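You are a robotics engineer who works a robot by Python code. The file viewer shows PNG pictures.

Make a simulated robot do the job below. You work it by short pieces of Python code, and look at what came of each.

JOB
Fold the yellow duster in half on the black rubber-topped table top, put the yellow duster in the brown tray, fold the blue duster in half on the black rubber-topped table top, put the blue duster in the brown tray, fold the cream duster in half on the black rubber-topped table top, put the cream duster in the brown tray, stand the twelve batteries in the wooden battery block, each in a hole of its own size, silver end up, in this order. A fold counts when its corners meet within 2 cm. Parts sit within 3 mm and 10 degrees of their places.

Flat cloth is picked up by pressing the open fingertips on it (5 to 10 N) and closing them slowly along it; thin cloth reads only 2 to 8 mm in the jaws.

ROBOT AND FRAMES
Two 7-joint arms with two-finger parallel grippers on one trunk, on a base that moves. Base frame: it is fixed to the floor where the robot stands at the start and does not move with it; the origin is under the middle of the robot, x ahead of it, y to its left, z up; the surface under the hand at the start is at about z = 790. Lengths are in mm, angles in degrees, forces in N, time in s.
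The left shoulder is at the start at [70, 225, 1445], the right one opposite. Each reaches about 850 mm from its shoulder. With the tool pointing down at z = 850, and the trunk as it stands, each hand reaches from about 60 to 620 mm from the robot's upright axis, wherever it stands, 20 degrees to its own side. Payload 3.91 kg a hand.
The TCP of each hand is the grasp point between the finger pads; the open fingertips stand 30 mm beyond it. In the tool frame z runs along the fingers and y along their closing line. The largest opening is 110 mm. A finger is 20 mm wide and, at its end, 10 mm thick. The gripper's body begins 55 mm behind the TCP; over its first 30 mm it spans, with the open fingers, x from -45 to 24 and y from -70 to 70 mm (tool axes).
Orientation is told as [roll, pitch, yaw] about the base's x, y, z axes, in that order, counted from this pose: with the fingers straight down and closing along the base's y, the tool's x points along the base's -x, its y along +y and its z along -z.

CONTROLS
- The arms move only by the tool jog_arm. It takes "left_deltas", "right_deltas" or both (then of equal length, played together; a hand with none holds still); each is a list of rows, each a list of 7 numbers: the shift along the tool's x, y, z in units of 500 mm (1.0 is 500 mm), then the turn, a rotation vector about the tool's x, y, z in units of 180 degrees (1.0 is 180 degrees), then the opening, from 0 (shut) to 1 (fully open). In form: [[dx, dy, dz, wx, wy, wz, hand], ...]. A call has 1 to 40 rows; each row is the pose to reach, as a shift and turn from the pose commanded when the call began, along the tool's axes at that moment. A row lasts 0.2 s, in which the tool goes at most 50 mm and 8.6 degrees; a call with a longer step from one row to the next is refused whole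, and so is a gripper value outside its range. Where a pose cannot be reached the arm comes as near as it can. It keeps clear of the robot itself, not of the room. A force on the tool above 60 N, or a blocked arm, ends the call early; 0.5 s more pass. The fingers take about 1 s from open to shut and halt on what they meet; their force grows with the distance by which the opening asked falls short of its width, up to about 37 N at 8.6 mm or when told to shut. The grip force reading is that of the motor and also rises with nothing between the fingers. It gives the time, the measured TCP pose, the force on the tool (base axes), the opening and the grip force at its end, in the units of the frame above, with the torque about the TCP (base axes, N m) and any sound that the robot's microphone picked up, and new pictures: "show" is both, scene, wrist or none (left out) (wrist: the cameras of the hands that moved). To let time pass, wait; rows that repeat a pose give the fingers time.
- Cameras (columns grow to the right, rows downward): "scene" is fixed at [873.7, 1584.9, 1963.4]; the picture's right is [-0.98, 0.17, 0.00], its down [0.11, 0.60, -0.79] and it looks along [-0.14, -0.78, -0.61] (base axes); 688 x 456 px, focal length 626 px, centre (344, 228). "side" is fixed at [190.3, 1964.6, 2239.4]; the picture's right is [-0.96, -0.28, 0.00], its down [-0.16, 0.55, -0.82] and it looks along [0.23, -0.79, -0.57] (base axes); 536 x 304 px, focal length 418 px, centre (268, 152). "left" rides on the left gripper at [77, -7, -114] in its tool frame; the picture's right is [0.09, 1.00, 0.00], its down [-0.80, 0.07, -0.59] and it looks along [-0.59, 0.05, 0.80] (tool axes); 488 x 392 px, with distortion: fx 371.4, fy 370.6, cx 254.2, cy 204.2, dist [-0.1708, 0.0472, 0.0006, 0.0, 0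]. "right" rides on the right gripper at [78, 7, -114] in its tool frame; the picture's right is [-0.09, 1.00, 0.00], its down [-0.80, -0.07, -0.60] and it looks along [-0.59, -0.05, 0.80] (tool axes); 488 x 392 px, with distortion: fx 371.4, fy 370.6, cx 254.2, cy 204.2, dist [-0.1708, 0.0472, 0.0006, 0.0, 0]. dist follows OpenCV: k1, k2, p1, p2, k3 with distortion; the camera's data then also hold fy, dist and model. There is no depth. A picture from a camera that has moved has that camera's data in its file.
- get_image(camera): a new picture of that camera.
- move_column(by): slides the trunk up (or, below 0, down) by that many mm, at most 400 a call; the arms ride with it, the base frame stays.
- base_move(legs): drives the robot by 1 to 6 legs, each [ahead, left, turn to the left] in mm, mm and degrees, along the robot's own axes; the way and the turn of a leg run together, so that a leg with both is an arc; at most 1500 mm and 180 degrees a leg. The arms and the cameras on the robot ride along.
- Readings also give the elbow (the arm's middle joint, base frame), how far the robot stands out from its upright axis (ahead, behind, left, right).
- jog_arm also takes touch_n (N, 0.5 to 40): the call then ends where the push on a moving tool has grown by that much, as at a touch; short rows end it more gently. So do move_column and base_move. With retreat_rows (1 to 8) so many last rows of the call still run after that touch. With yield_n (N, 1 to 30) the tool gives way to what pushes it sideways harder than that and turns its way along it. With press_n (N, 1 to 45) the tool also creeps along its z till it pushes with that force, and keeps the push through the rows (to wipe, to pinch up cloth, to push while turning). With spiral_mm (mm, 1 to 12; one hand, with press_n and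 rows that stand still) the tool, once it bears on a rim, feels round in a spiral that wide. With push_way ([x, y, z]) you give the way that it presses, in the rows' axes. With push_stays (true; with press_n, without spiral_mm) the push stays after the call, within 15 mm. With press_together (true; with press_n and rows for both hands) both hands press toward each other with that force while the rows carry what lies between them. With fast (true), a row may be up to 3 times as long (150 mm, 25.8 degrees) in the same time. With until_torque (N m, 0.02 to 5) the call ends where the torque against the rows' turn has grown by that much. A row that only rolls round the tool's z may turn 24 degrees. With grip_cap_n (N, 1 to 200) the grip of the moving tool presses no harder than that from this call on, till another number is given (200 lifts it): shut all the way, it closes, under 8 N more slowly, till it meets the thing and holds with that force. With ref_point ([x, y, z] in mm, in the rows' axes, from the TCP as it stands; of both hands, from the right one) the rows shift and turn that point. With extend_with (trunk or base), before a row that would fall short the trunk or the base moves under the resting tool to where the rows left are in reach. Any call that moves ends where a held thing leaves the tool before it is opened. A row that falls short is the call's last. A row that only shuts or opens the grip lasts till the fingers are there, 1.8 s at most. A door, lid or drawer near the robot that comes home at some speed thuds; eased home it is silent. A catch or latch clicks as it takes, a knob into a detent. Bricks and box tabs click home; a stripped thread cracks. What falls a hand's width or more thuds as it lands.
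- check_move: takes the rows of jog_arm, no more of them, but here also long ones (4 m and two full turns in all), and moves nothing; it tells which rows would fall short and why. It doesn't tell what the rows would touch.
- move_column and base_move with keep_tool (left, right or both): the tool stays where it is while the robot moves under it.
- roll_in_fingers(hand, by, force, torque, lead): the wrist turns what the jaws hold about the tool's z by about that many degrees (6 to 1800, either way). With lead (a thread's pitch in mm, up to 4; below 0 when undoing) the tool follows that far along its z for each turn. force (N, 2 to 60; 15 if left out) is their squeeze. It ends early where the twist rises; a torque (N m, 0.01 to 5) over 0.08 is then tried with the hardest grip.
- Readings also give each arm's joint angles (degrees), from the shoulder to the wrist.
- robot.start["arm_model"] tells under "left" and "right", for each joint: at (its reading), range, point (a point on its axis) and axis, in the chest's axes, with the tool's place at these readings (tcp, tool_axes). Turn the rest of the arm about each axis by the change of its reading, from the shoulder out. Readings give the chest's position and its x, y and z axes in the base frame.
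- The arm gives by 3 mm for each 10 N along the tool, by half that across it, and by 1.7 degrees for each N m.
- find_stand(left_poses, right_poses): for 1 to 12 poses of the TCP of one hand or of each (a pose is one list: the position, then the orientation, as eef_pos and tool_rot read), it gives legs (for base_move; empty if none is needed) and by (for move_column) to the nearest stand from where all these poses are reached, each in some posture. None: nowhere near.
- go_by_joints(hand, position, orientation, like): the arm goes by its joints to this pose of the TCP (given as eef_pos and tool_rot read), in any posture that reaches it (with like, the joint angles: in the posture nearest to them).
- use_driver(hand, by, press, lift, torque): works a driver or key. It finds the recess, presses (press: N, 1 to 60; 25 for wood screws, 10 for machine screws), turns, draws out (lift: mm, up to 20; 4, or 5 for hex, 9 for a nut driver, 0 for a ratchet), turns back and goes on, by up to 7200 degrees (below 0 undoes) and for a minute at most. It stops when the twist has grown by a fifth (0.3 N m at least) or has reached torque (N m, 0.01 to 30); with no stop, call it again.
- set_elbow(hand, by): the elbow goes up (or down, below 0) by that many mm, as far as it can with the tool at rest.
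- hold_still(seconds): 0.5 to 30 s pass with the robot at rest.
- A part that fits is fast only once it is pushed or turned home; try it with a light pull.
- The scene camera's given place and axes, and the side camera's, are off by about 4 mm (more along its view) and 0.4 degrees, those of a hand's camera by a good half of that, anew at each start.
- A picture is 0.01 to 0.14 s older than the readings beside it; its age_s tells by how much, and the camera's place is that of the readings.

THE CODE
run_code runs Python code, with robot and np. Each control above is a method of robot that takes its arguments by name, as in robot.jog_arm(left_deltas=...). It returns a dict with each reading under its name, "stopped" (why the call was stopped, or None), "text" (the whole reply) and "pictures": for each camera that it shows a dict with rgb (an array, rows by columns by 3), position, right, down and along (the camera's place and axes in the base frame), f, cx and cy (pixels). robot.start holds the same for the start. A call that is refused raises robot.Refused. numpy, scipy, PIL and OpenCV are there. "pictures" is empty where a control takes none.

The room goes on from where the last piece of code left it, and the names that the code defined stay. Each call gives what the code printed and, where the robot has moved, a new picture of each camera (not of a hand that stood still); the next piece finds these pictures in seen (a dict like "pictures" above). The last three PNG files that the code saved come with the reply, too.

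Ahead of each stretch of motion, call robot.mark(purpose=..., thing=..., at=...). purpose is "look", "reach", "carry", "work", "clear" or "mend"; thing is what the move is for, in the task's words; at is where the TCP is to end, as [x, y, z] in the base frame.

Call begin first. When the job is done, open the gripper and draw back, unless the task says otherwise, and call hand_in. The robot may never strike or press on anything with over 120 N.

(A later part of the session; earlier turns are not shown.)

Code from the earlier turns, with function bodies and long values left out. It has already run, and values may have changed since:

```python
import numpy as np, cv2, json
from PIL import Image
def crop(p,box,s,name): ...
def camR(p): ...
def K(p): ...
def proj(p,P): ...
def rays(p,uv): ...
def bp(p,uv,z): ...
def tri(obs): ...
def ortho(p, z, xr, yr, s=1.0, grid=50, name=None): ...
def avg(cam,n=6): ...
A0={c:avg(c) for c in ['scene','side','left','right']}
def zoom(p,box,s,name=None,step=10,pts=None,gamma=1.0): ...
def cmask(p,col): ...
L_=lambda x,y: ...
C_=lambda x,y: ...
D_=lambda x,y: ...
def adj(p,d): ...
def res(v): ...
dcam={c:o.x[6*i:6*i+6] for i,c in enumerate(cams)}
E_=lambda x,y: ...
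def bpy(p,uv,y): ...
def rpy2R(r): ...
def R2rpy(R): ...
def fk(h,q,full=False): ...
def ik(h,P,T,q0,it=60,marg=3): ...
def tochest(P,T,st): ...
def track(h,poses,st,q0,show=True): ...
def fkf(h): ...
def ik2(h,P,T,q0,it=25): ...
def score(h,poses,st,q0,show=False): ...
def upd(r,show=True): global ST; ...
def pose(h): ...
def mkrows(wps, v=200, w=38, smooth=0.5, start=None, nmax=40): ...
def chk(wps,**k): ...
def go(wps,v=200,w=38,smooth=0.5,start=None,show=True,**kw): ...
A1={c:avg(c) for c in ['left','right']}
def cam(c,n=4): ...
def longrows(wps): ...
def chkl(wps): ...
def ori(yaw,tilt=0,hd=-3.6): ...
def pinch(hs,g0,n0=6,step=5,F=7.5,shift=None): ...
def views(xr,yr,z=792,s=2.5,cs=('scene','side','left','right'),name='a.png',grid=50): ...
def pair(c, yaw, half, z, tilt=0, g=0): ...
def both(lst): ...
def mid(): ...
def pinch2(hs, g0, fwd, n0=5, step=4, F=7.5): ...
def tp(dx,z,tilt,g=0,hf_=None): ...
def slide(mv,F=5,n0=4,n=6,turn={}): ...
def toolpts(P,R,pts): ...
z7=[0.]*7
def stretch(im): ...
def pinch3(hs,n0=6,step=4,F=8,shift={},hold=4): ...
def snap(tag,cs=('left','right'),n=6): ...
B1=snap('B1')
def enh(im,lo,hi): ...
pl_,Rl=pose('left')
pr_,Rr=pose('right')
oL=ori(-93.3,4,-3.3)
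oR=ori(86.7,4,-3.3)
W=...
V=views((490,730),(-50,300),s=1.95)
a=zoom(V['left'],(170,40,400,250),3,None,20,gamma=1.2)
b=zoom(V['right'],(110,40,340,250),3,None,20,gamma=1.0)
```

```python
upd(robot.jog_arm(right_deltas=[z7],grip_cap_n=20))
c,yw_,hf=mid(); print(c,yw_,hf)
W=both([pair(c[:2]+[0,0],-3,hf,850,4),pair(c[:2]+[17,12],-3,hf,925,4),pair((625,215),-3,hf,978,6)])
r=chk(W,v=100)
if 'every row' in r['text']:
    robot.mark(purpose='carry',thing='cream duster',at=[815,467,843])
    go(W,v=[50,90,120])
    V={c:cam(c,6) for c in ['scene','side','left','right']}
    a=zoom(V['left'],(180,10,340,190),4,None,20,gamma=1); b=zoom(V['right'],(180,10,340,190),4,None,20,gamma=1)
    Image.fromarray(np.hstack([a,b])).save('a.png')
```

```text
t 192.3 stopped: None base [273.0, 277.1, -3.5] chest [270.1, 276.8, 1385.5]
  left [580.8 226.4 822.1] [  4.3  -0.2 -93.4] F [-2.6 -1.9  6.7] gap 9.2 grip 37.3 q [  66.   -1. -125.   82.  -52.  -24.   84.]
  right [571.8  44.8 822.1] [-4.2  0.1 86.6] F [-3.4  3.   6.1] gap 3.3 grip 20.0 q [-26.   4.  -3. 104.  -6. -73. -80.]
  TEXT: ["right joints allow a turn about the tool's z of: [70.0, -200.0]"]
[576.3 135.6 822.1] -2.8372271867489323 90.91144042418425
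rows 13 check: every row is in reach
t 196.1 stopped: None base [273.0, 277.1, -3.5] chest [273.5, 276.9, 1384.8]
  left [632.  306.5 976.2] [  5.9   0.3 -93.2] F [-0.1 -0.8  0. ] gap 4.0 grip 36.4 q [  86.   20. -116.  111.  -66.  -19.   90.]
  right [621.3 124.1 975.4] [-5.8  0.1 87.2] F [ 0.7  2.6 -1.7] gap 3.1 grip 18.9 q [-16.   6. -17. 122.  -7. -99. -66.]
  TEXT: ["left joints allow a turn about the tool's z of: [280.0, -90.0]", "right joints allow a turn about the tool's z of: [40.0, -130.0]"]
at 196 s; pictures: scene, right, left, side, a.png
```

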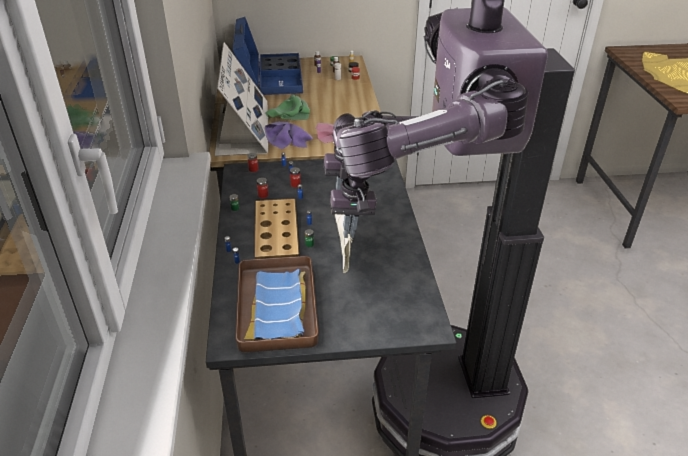

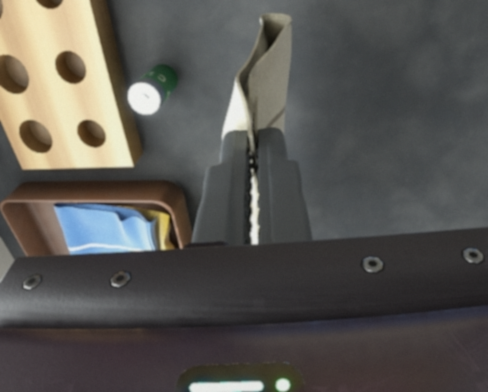

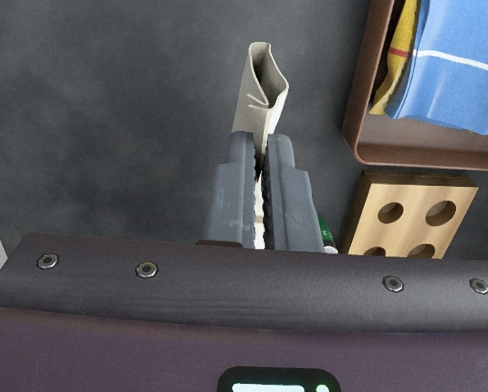

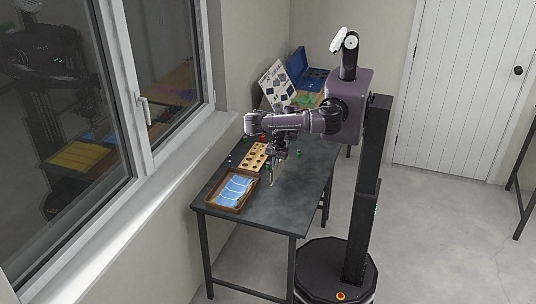

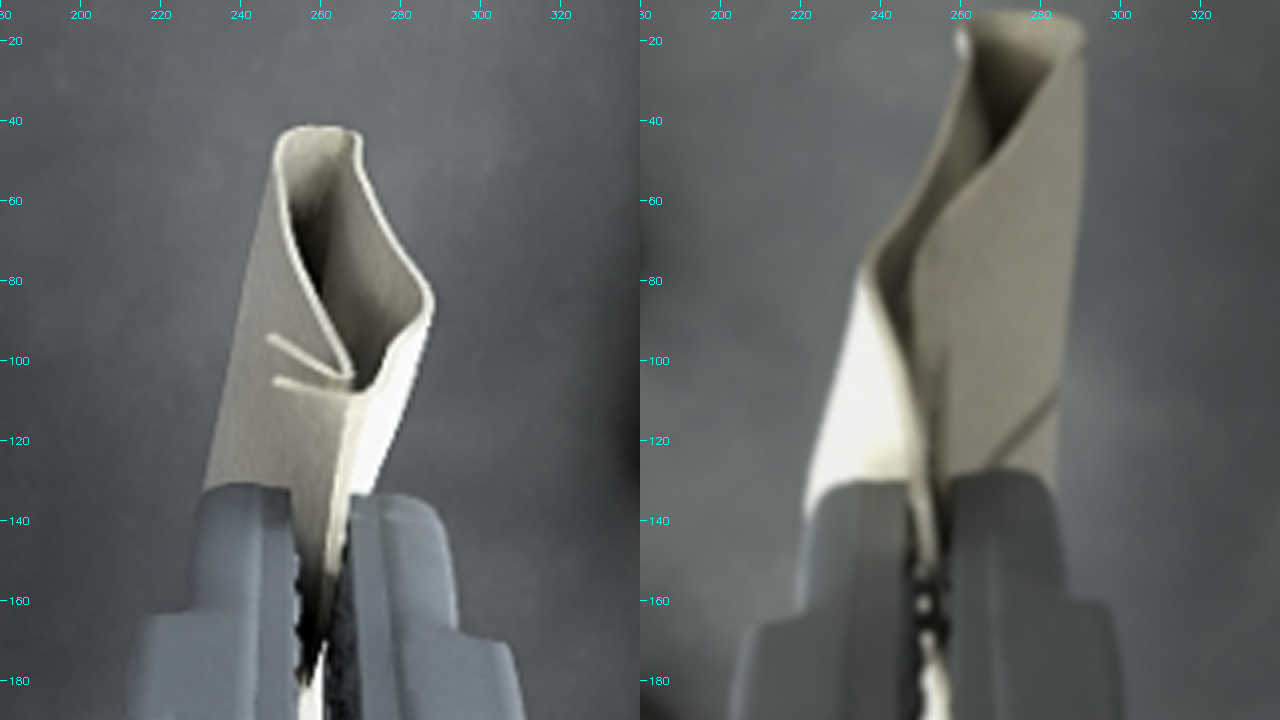

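```python
hf=90.9
W=both([pair((665,330),-3.3,hf,988,8),tp(-70,990,12),tp(62,982,17),tp(62,952,16),tp(38,928,13),tp(4,890,9),tp(-16,858,6),tp(-22,845,4)])
vv=[150,150,130,70,80,90,80,50]
r=chk(W,v=vv)
if 'every row' in r['text']:
    go(W,v=vv)
    V=views((730,960),(215,545),z=808,s=2.1)
```

```text
rows 27 check: every row is in reach
t 202.6 stopped: None base [272.9, 277.1, -3.5] chest [275.8, 278.6, 1385.3]
  left [822.7 467.9 844.4] [  4.3  -0.2 -93.5] F [ 2.7 -0.8  1.2] gap 4.0 grip 37.1 q [  75.   25. -124.   62.  -44.    2.   43.]
  right [812.3 284.5 846.5] [-4.3 -0.2 86.4] F [ 1.   4.3 -1.5] gap 3.1 grip 18.9 q [ 34. -11. -34.  41. -23. -70. -34.]
  TEXT: ["left joints allow a turn about the tool's z of: [230.0, -300.0]", "right joints allow a turn about the tool's z of: [0.0, -180.0]"]
at 203 s; pictures: scene, right, left, side, a.png
```

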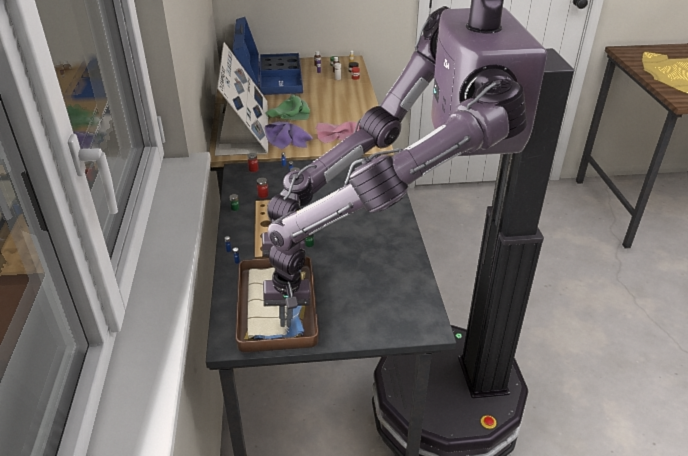

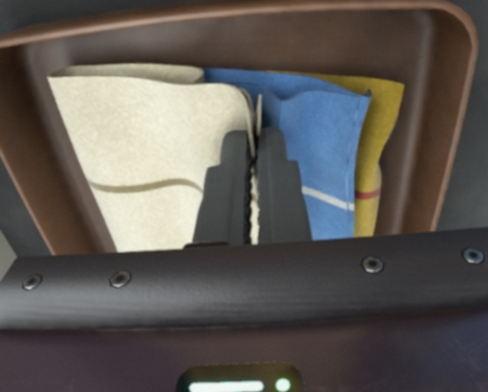

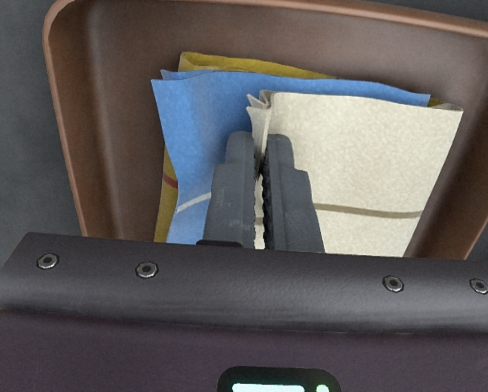

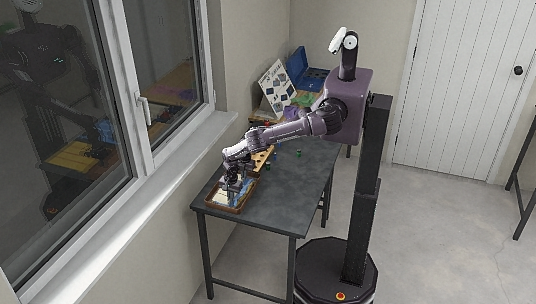

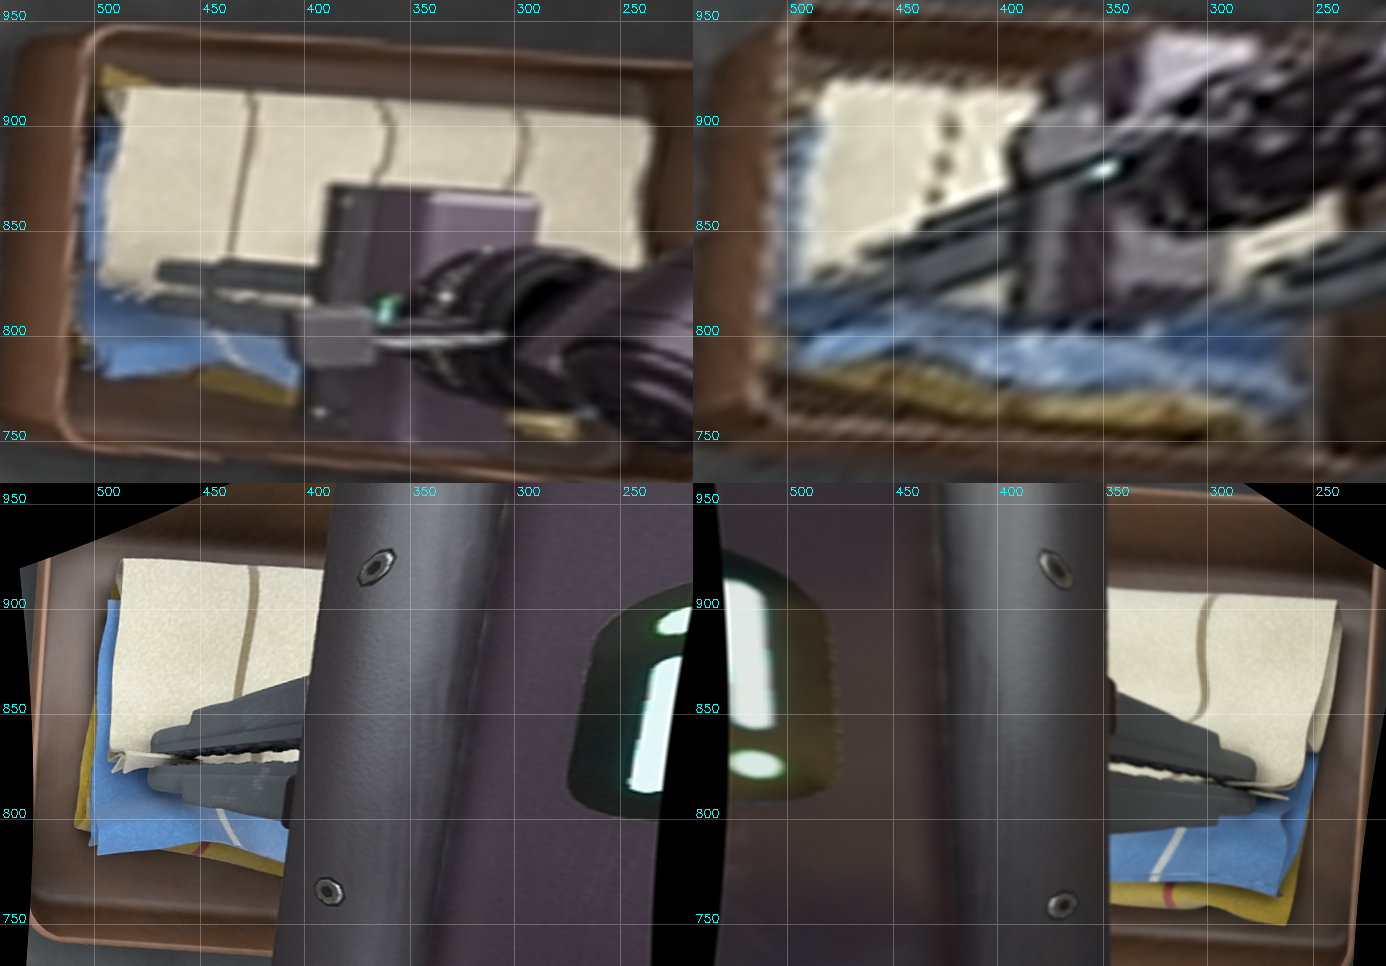

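```python
robot.mark(purpose='clear',thing='cream duster',at=[803,469,897])
W=both([tp(-37,848,2,46),tp(-42,897,0,50)])
go(W,v=[18,60],smooth=0.3,grip_cap_n=200)
V=views((730,960),(215,545),z=808,s=2.1)
a=zoom(V['left'],(190,10,390,190),3.4,None,20,gamma=1); b=zoom(V['right'],(130,10,330,190),3.4,None,20,gamma=1)
Image.fromarray(np.hstack([a,b])).save('b.png')
```

```text
t 205.5 stopped: None base [272.9, 277.1, -3.5] chest [275.9, 278.5, 1384.6]
  left [803.2 468.  897.3] [ -0.4   0.1 -93.4] F [1.1 0.9 0.4] gap 48.8 grip 0.0 q [  82.   30. -123.   72.  -53.    4.   46.]
  right [790.7 287.3 896.3] [-0.2  0.4 86.4] F [ 1.3  3.1 -2.2] gap 49.0 grip 0.0 q [ 31. -11. -27.  52. -40. -83. -22.]
  TEXT: ["left joints allow a turn about the tool's z of: [230.0, -150.0]", "right joints allow a turn about the tool's z of: [0.0, -250.0]"]
at 206 s; pictures: scene, right, left, side, a.png, b.png
```

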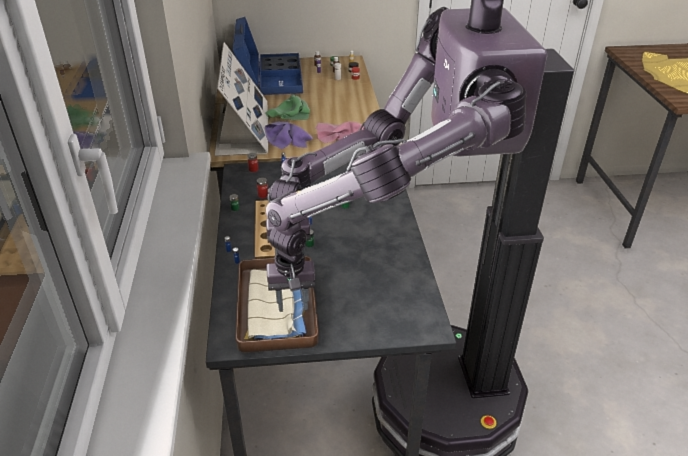

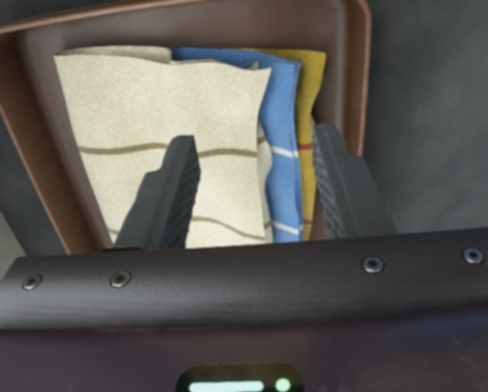

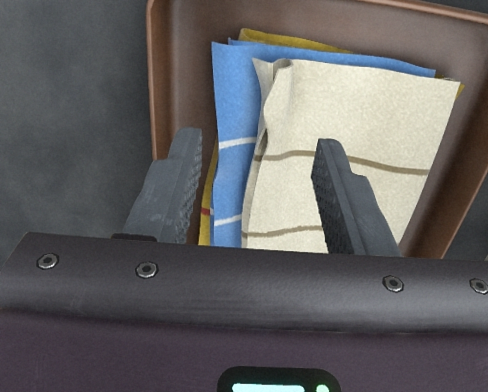

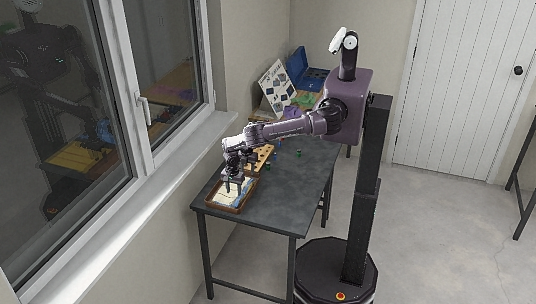

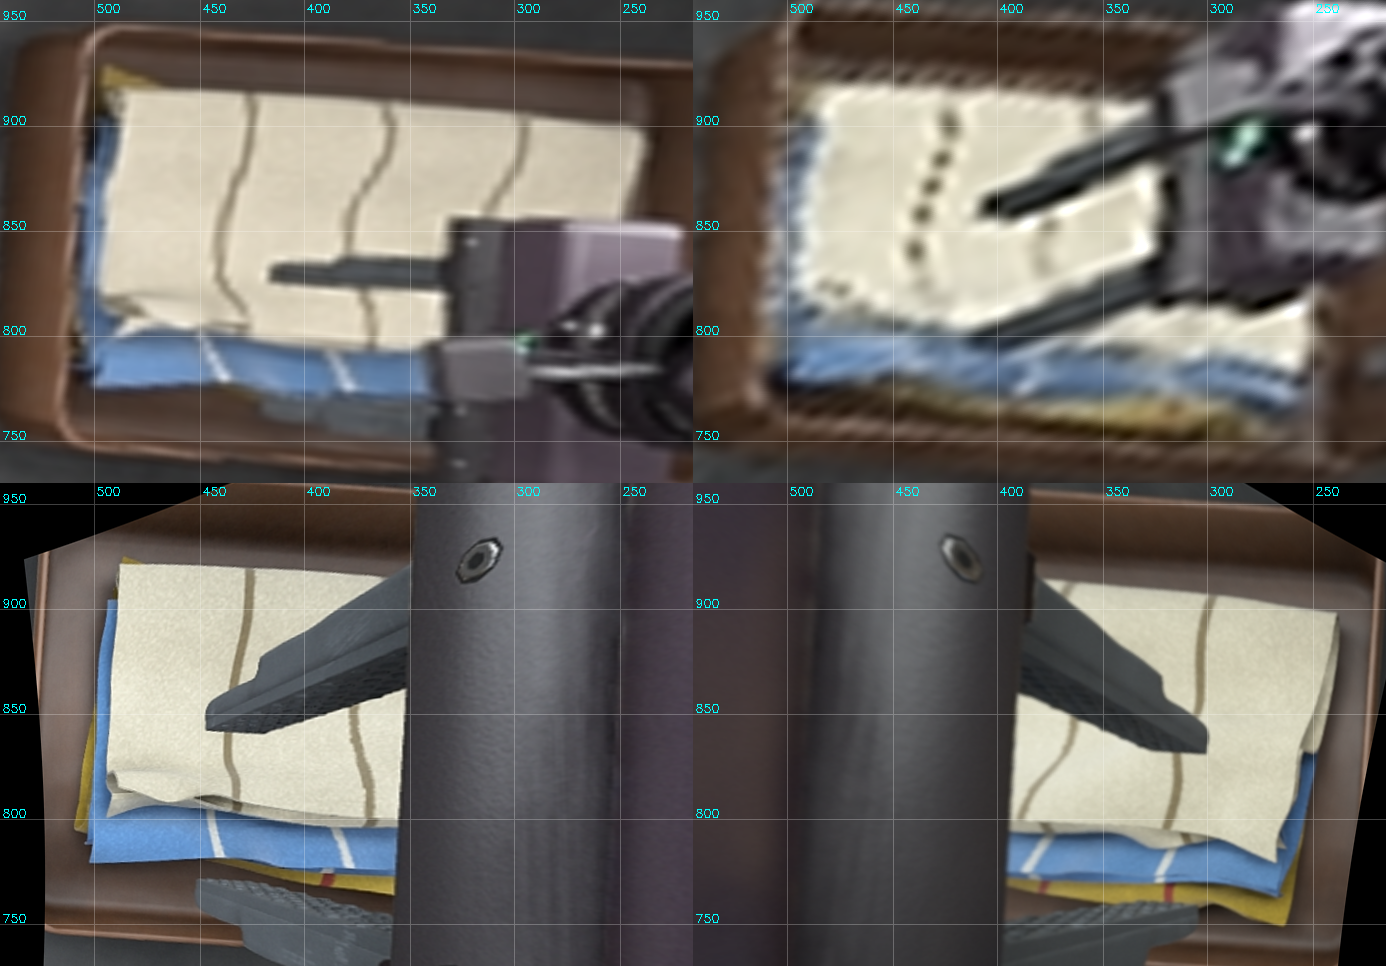

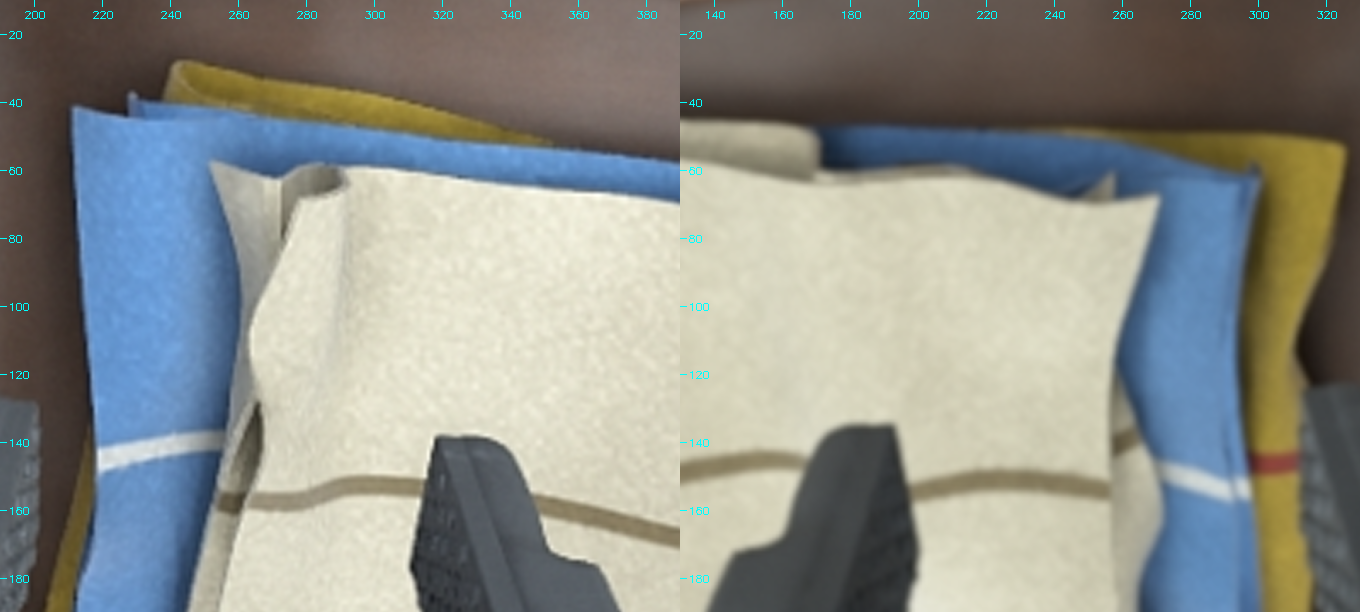

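```python
V={c:cam(c,16) for c in ['scene','side','left']}
a=zoom(V['left'],(240,40,310,140),8,None,10,gamma=1.5); b=zoom(V['scene'],(272,312,312,345),24,None,5,gamma=1.5)
H=max(a.shape[0],b.shape[0]); pad=lambda im:np.pad(im,((0,H-im.shape[0]),(0,0),(0,0)))
Image.fromarray(np.hstack([pad(a),pad(b)])).save('a.png')
for nm,uv in [('low',(252,57)),('top',(278,68))]:
    X=[bp(V['left'],uv,z)[0] for z in (805,815,825,835)]
    print(nm,np.round(X).tolist(),proj(V['scene'],X).round(1).tolist())
```

```text
low [[801.0, 494.0, 805.0], [801.0, 496.0, 815.0], [801.0, 499.0, 825.0], [801.0, 501.0, 835.0]] [[295.3, 332.5], [295.2, 330.5], [295.1, 328.4], [295.0, 326.3]]
top [[816.0, 488.0, 805.0], [815.0, 491.0, 815.0], [814.0, 494.0, 825.0], [814.0, 497.0, 835.0]] [[289.2, 331.6], [289.4, 329.6], [289.6, 327.5], [289.8, 325.5]]
at 206 s; pictures: a.png
```

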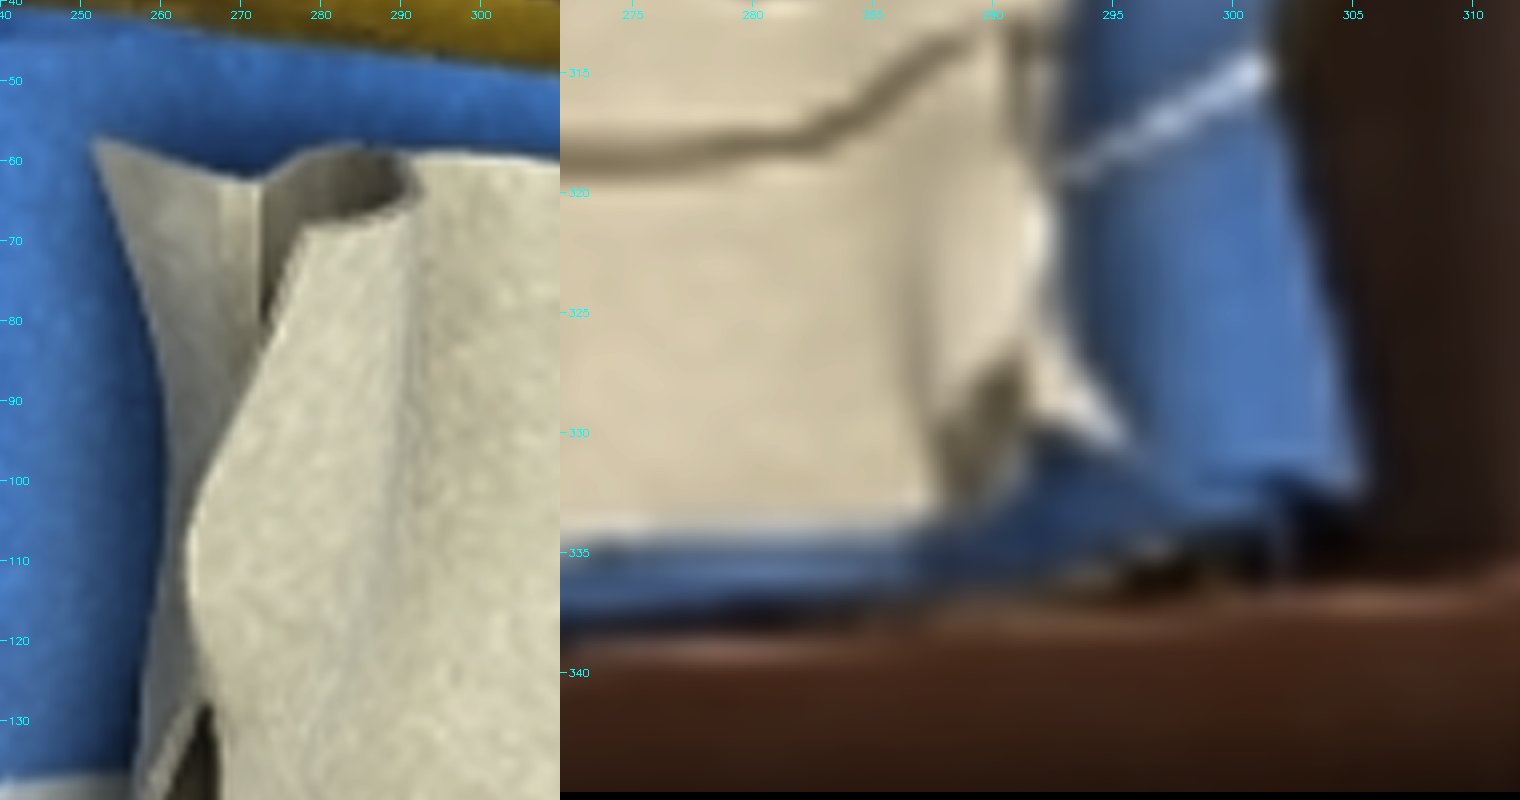

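```python
oL=ori(-93.6)
W={'left':[((845,476,868),oL,0),((848,477,843),oL,0),((810,480,843),oL,0),((807,480,834),oL,0),((807,480,850),oL,0),((800,466,897),oL,30)]}
vv=[90,60,50,25,50,90]
r=chk(W,v=vv,smooth=0.3)
if 'every row' in r['text']:
    robot.mark(purpose='mend',thing='cream duster',at=[807,480,834])
    go(W,v=vv,smooth=0.3)
    V={c:cam(c,10) for c in ['scene','left']}
    a=zoom(V['left'],(190,20,330,150),5.5,None,10,gamma=1.3); b=zoom(V['scene'],(272,312,312,342),18,None,5,gamma=1.3)
    H=max(a.shape[0],b.shape[0])
    Image.fromarray(np.hstack([pad(a),pad(b)])).save('a.png')
```

```text
rows 17 check: every row is in reach
t 209.5 stopped: None base [273.0, 277.1, -3.5] chest [275.9, 278.6, 1384.3]
  left [799.6 465.6 896.7] [  0.2  -0.1 -93.4] F [ 1.4  1.1 -0.9] gap 29.8 grip 0.0 q [  82.   30. -123.   74.  -52.    2.   47.]
  right [790.7 287.5 896.2] [-0.2  0.4 86.3] F [-0.4  3.2  0.3] gap 49.0 grip 0.0 q [ 31. -11. -27.  52. -39. -83. -22.]
  TEXT: ["left joints allow a turn about the tool's z of: [230.0, -150.0]"]
at 210 s; pictures: scene, left, side, a.png
```

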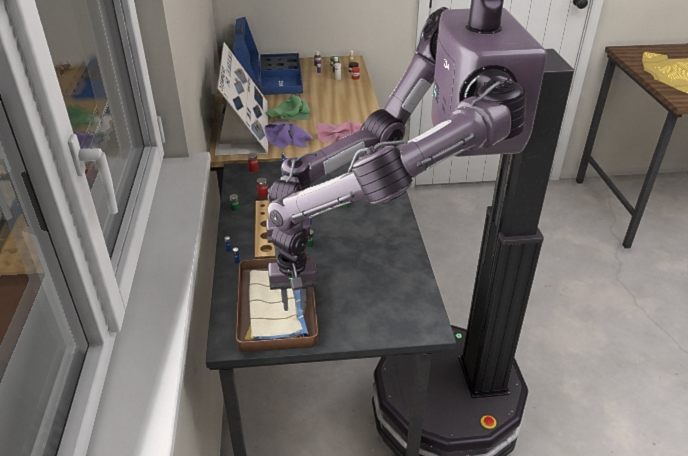

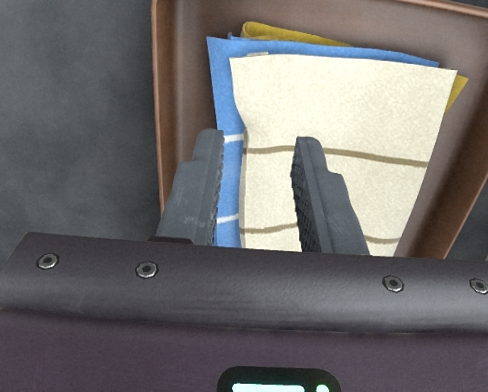

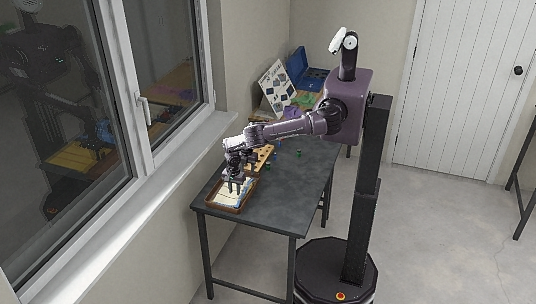

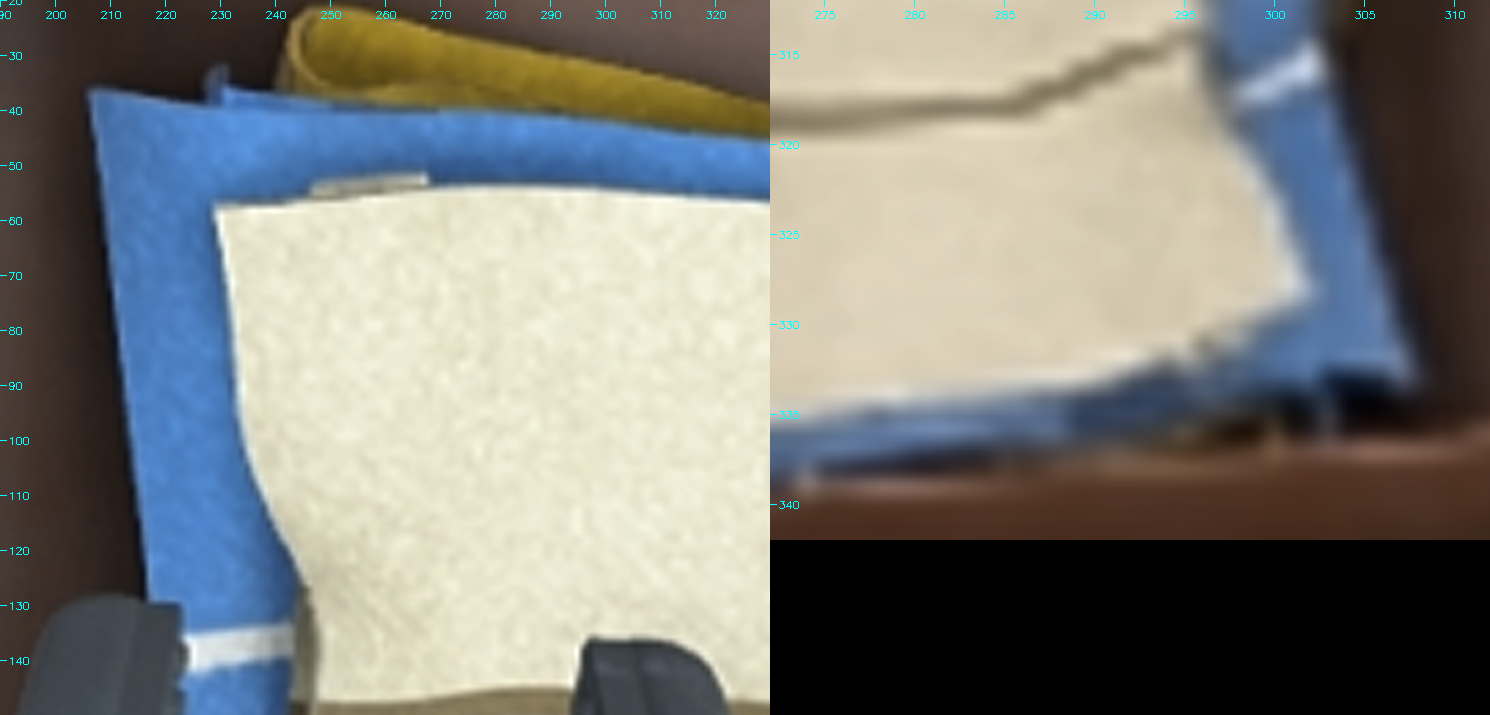

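```python
V={c:cam(c,30) for c in ['scene','side','left']}
zoom(V['left'],(195,15,285,75),15,'a.png',5,gamma=0.9)
a=zoom(V['scene'],(280,320,315,342),22,None,5,gamma=0.9); b=zoom(V['side'],(228,195,248,211),30.25,None,5,gamma=0.9)
H=max(a.shape[0],b.shape[0]); Image.fromarray(np.hstack([pad(a),pad(b)])).save('b.png')
for nm,uv in [('blue top',(206,36)),('blue low',(230,32)),('cream top',(229,57)),('cream a',(247,54)),('cream b',(268,52))]:
    X=[bp(V['left'],uv,z)[0] for z in (800,810,820)]
    print(nm,np.round(X).tolist(),proj(V['scene'],X).round(1).tolist(),proj(V['side'],X).round(1).tolist())
```

```text
blue top [[773.0, 501.0, 800.0], [774.0, 503.0, 810.0], [776.0, 505.0, 820.0]] [[306.8, 334.7], [306.3, 332.6], [305.8, 330.4]] [[237.3, 208.4], [236.9, 207.1], [236.5, 205.9]]
blue low [[786.0, 504.0, 800.0], [787.0, 505.0, 810.0], [787.0, 507.0, 820.0]] [[301.7, 336.0], [301.4, 333.8], [301.2, 331.6]] [[234.7, 208.2], [234.4, 207.0], [234.1, 205.7]]
cream top [[786.0, 490.0, 800.0], [786.0, 492.0, 810.0], [787.0, 495.0, 820.0]] [[301.3, 332.0], [301.0, 330.0], [300.8, 327.9]] [[235.8, 206.4], [235.4, 205.3], [235.0, 204.1]]
cream a [[796.0, 492.0, 800.0], [796.0, 494.0, 810.0], [796.0, 497.0, 820.0]] [[297.4, 333.0], [297.3, 331.0], [297.2, 328.9]] [[233.8, 206.3], [233.5, 205.2], [233.2, 204.0]]
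cream b [[807.0, 493.0, 800.0], [807.0, 496.0, 810.0], [806.0, 498.0, 820.0]] [[292.8, 334.0], [292.9, 331.9], [293.1, 329.8]] [[231.5, 206.1], [231.4, 204.9], [231.2, 203.8]]
at 210 s; pictures: a.png, b.png
```

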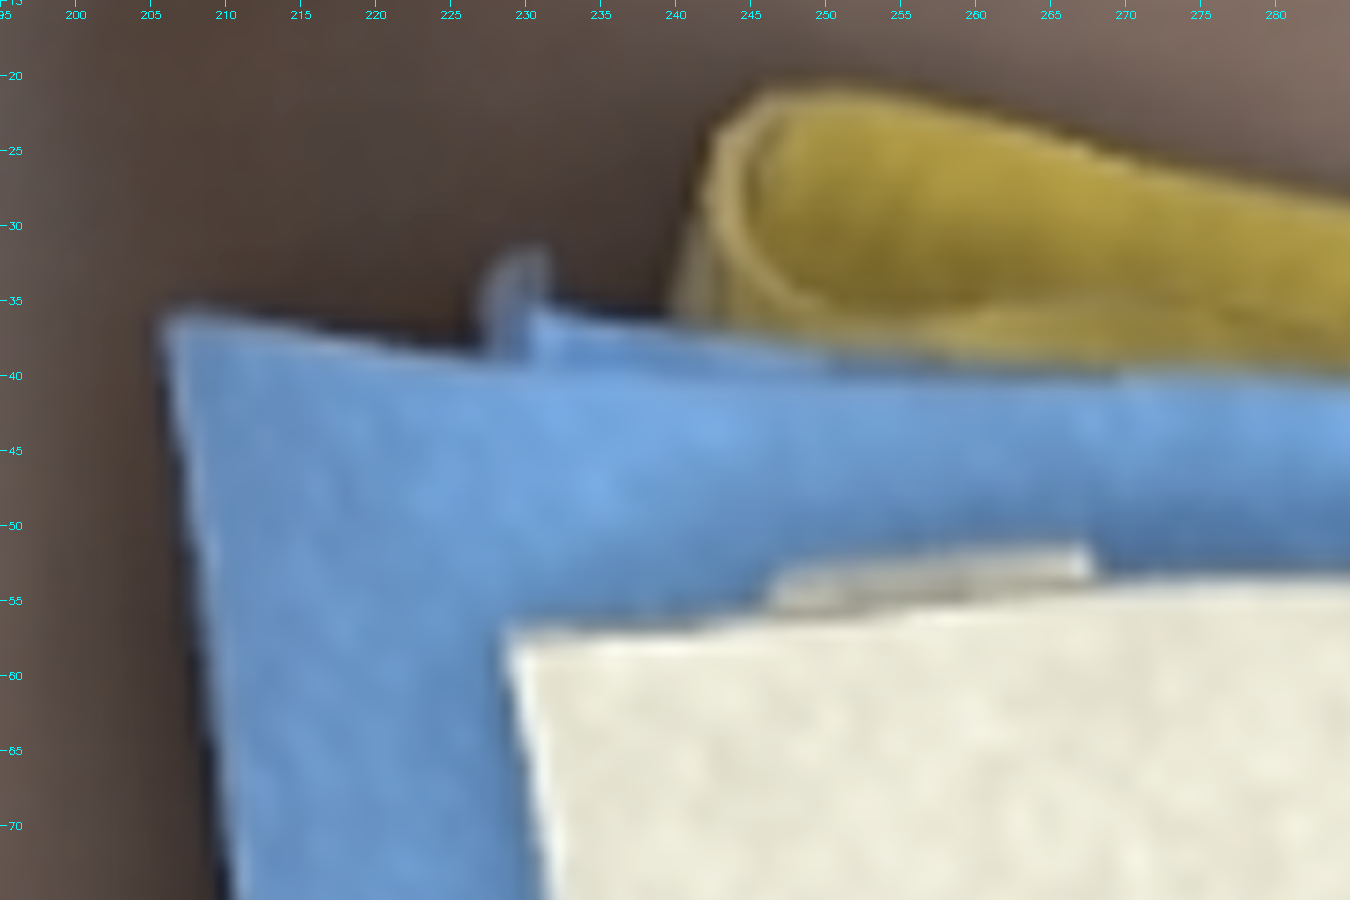

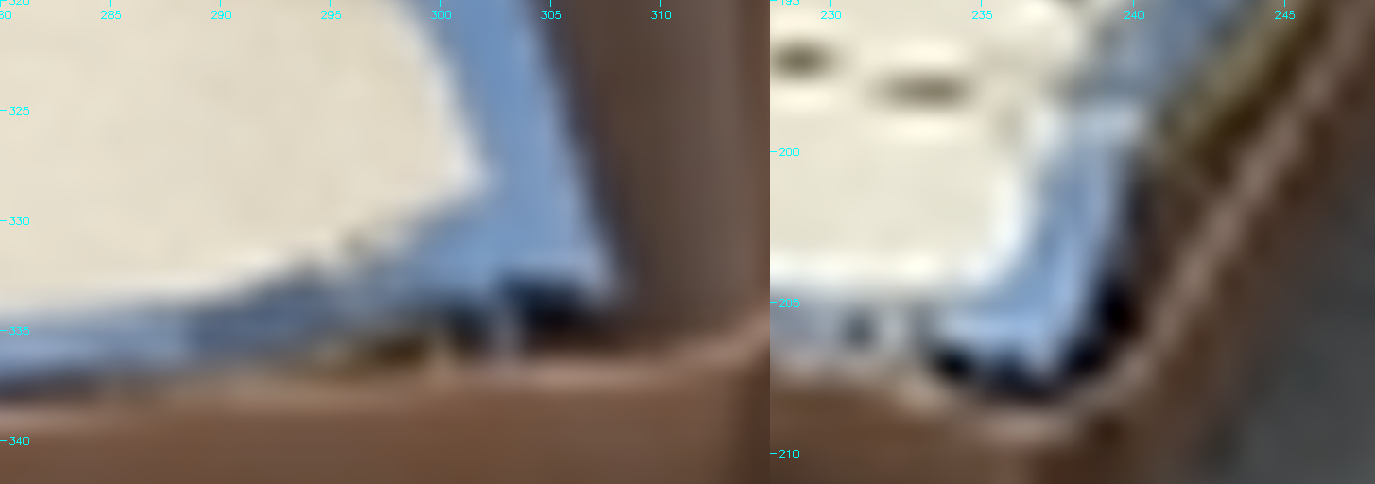

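```python
sc0=adj(A0['scene'],dcam['scene']); sd0=adj(A0['side'],dcam['side'])
zoom(A0['scene'],(215,145,325,215),12,'a.png',5)
zoom(A0['scene'],(215,200,325,270),12,'b.png',5)
zoom(A0['side'],(220,112,305,175),15,'c.png',5)
```

```text
at 210 s; pictures: a.png, b.png, c.png
```

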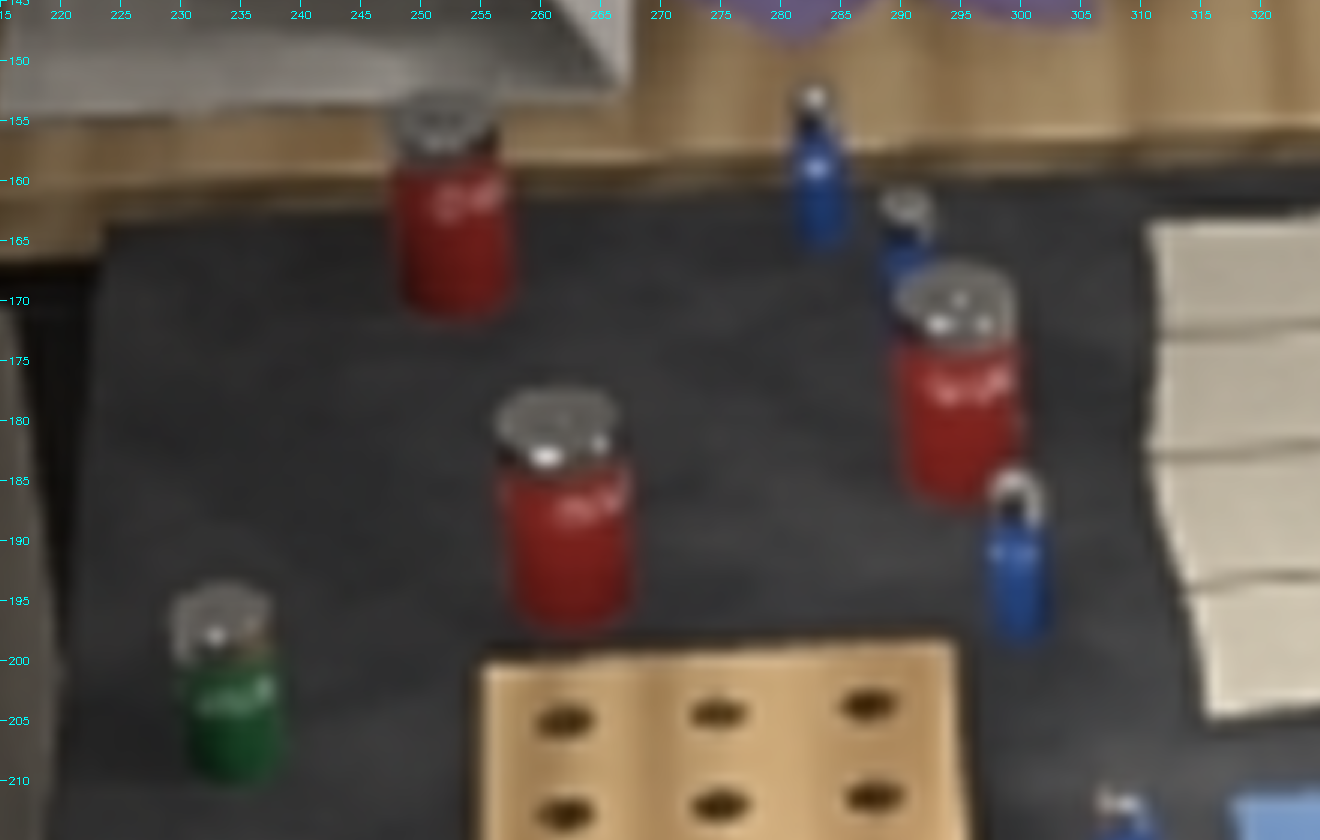

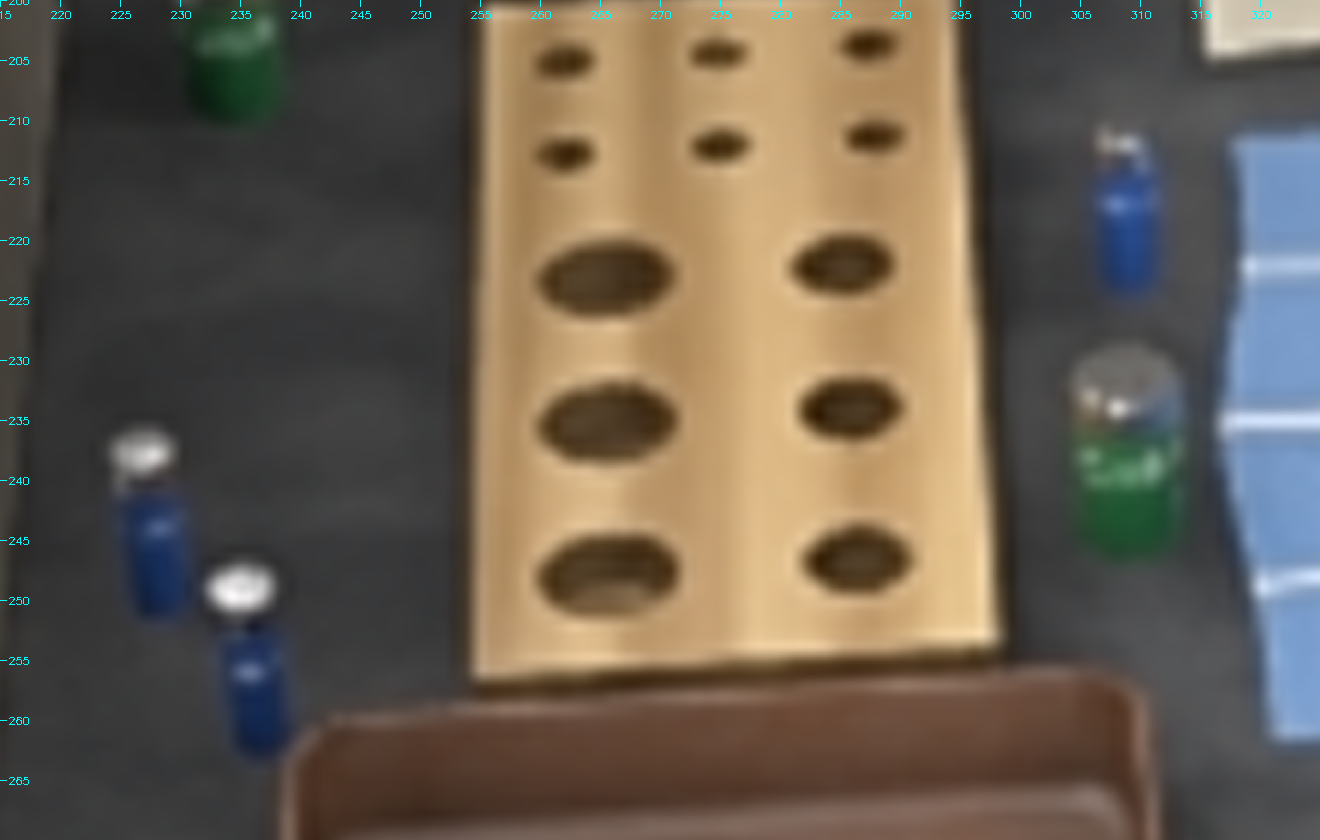

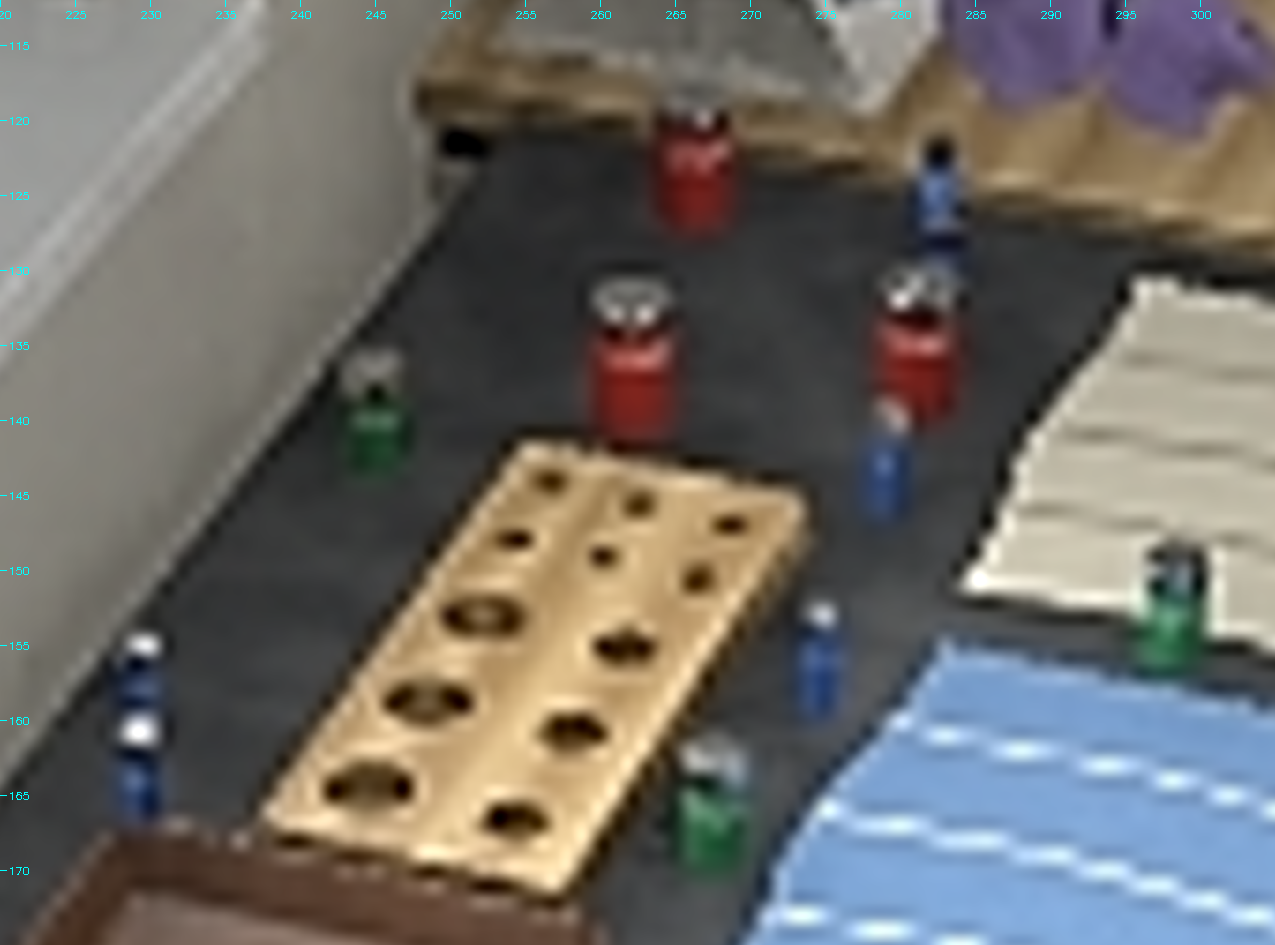

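```python
Aa=lambda x,y:(215+x/12,145+y/12); Bb=lambda x,y:(215+x/12,200+y/12); Cc=lambda x,y:(220+x/15,112+y/15)
ZT=790.6
HB={'D':61.0,'C':49.5,'A':50.0}; DB={'D':33.5,'C':26.,'A':14.3}
tops={'D1':(Aa(557,420),Cc(632,297)),'D2':(Aa(957,297),Cc(918,287)),'D3':(Aa(443,120),Cc(692,100)),
      'C1':(Bb(1127,372),Cc(712,756)),'C2':((345,193.8),Cc(1178,555)),'C3':(Aa(222,610),Cc(372,363)),
      'A1':(Bb(1122,140),Cc(822,612)),'A2':(Aa(1013,482),Cc(890,410)),'A3':(Aa(907,203),None),'A4':(Aa(814,98),Cc(940,130)),'A5':(Bb(242,587),Cc(139,731)),'A6':(Bb(143,452),Cc(143,644))}
BAT={}
for n,(a,b) in tops.items():
    z=ZT+HB[n[0]]; X=bp(sc0,a,z)[0]; BAT[n]=X[:2]
    print(n,X.round(1),None if b is None else bp(sd0,b,z)[0].round(1))
hp={'HD1':Bb(607,278),'HD2':Bb(607,422),'HD3':Bb(609,576),'HC1':Bb(843,264),'HC2':Bb(850,408),'HC3':Bb(858,559),
    'HA1':Bb(565,61),'HA2':Bb(718,53),'HA3':Bb(868,45),'HA4':Bb(566,154),'HA5':Bb(720,145),'HA6':Bb(874,137)}
ZB=818.
HOLE={n:bp(sc0,uv,ZB)[0,:2] for n,uv in hp.items()}
for n in HOLE: print(n,HOLE[n].round(1))
RH={'D':18.,'C':14.3,'A':8.4}
def circ(c,r,z,n=48):
    t=np.linspace(0,2*np.pi,n,endpoint=False); return np.c_[c[0]+r*np.cos(t),c[1]+r*np.sin(t),np.full(n,z)]
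ims=[]
for p in [A1['right'],B1['right'],B1['left']]:
    pts=np.vstack([proj(p,circ(HOLE[n],RH[n[1]],ZB,16)) for n in HOLE]); pts=pts[(np.abs(pts)<600).all(1)]
    ims.append(zoom(p,(0,0,488,260),2.8,None,20,pts=pts))
for im,nm in zip(ims,'abc'): Image.fromarray(im).save(nm+'.png')
```

```text
D1 [ 838.5 -147.6  851.6] [ 836.2 -151.9  851.6]
D2 [ 725.  -192.2  851.6] [ 723.4 -191.6  851.6]
D3 [ 860.  -311.3  851.6] [ 857.2 -314.6  851.6]
C1 [719.4 132.3 840.1] [719.5 135.  840.1]
C2 [581.5 -41.4 840.1] [579.3 -43.8 840.1]
C3 [931.3 -87.8 840.1] [930.5 -91.2 840.1]
A1 [708.4  36.6 840.6] [704.2  32.8 840.6]
A2 [ 718.9 -113.9  840.6] [ 715.  -113.8  840.6]
A3 [ 732.1 -262.3  840.6] None
A4 [ 752.7 -325.   840.6] [ 750.7 -337.   840.6]
A5 [935.4 181.  840.6] [933.1 179.  840.6]
A6 [957.1 125.3 840.6] [951.5 124.7 840.6]
HD1 [841.3  43.3]
HD2 [845.6 102.7]
HD3 [849.5 163.1]
HC1 [781.8  47.2]
HC2 [785.9 106.9]
HC3 [789.8 166.5]
HA1 [845.2 -53.9]
HA2 [805.2 -51. ]
HA3 [765.8 -48.1]
HA4 [847.8 -12. ]
HA5 [808.2  -9.5]
HA6 [768.5  -6.5]
at 210 s; pictures: a.png, b.png, c.png
```

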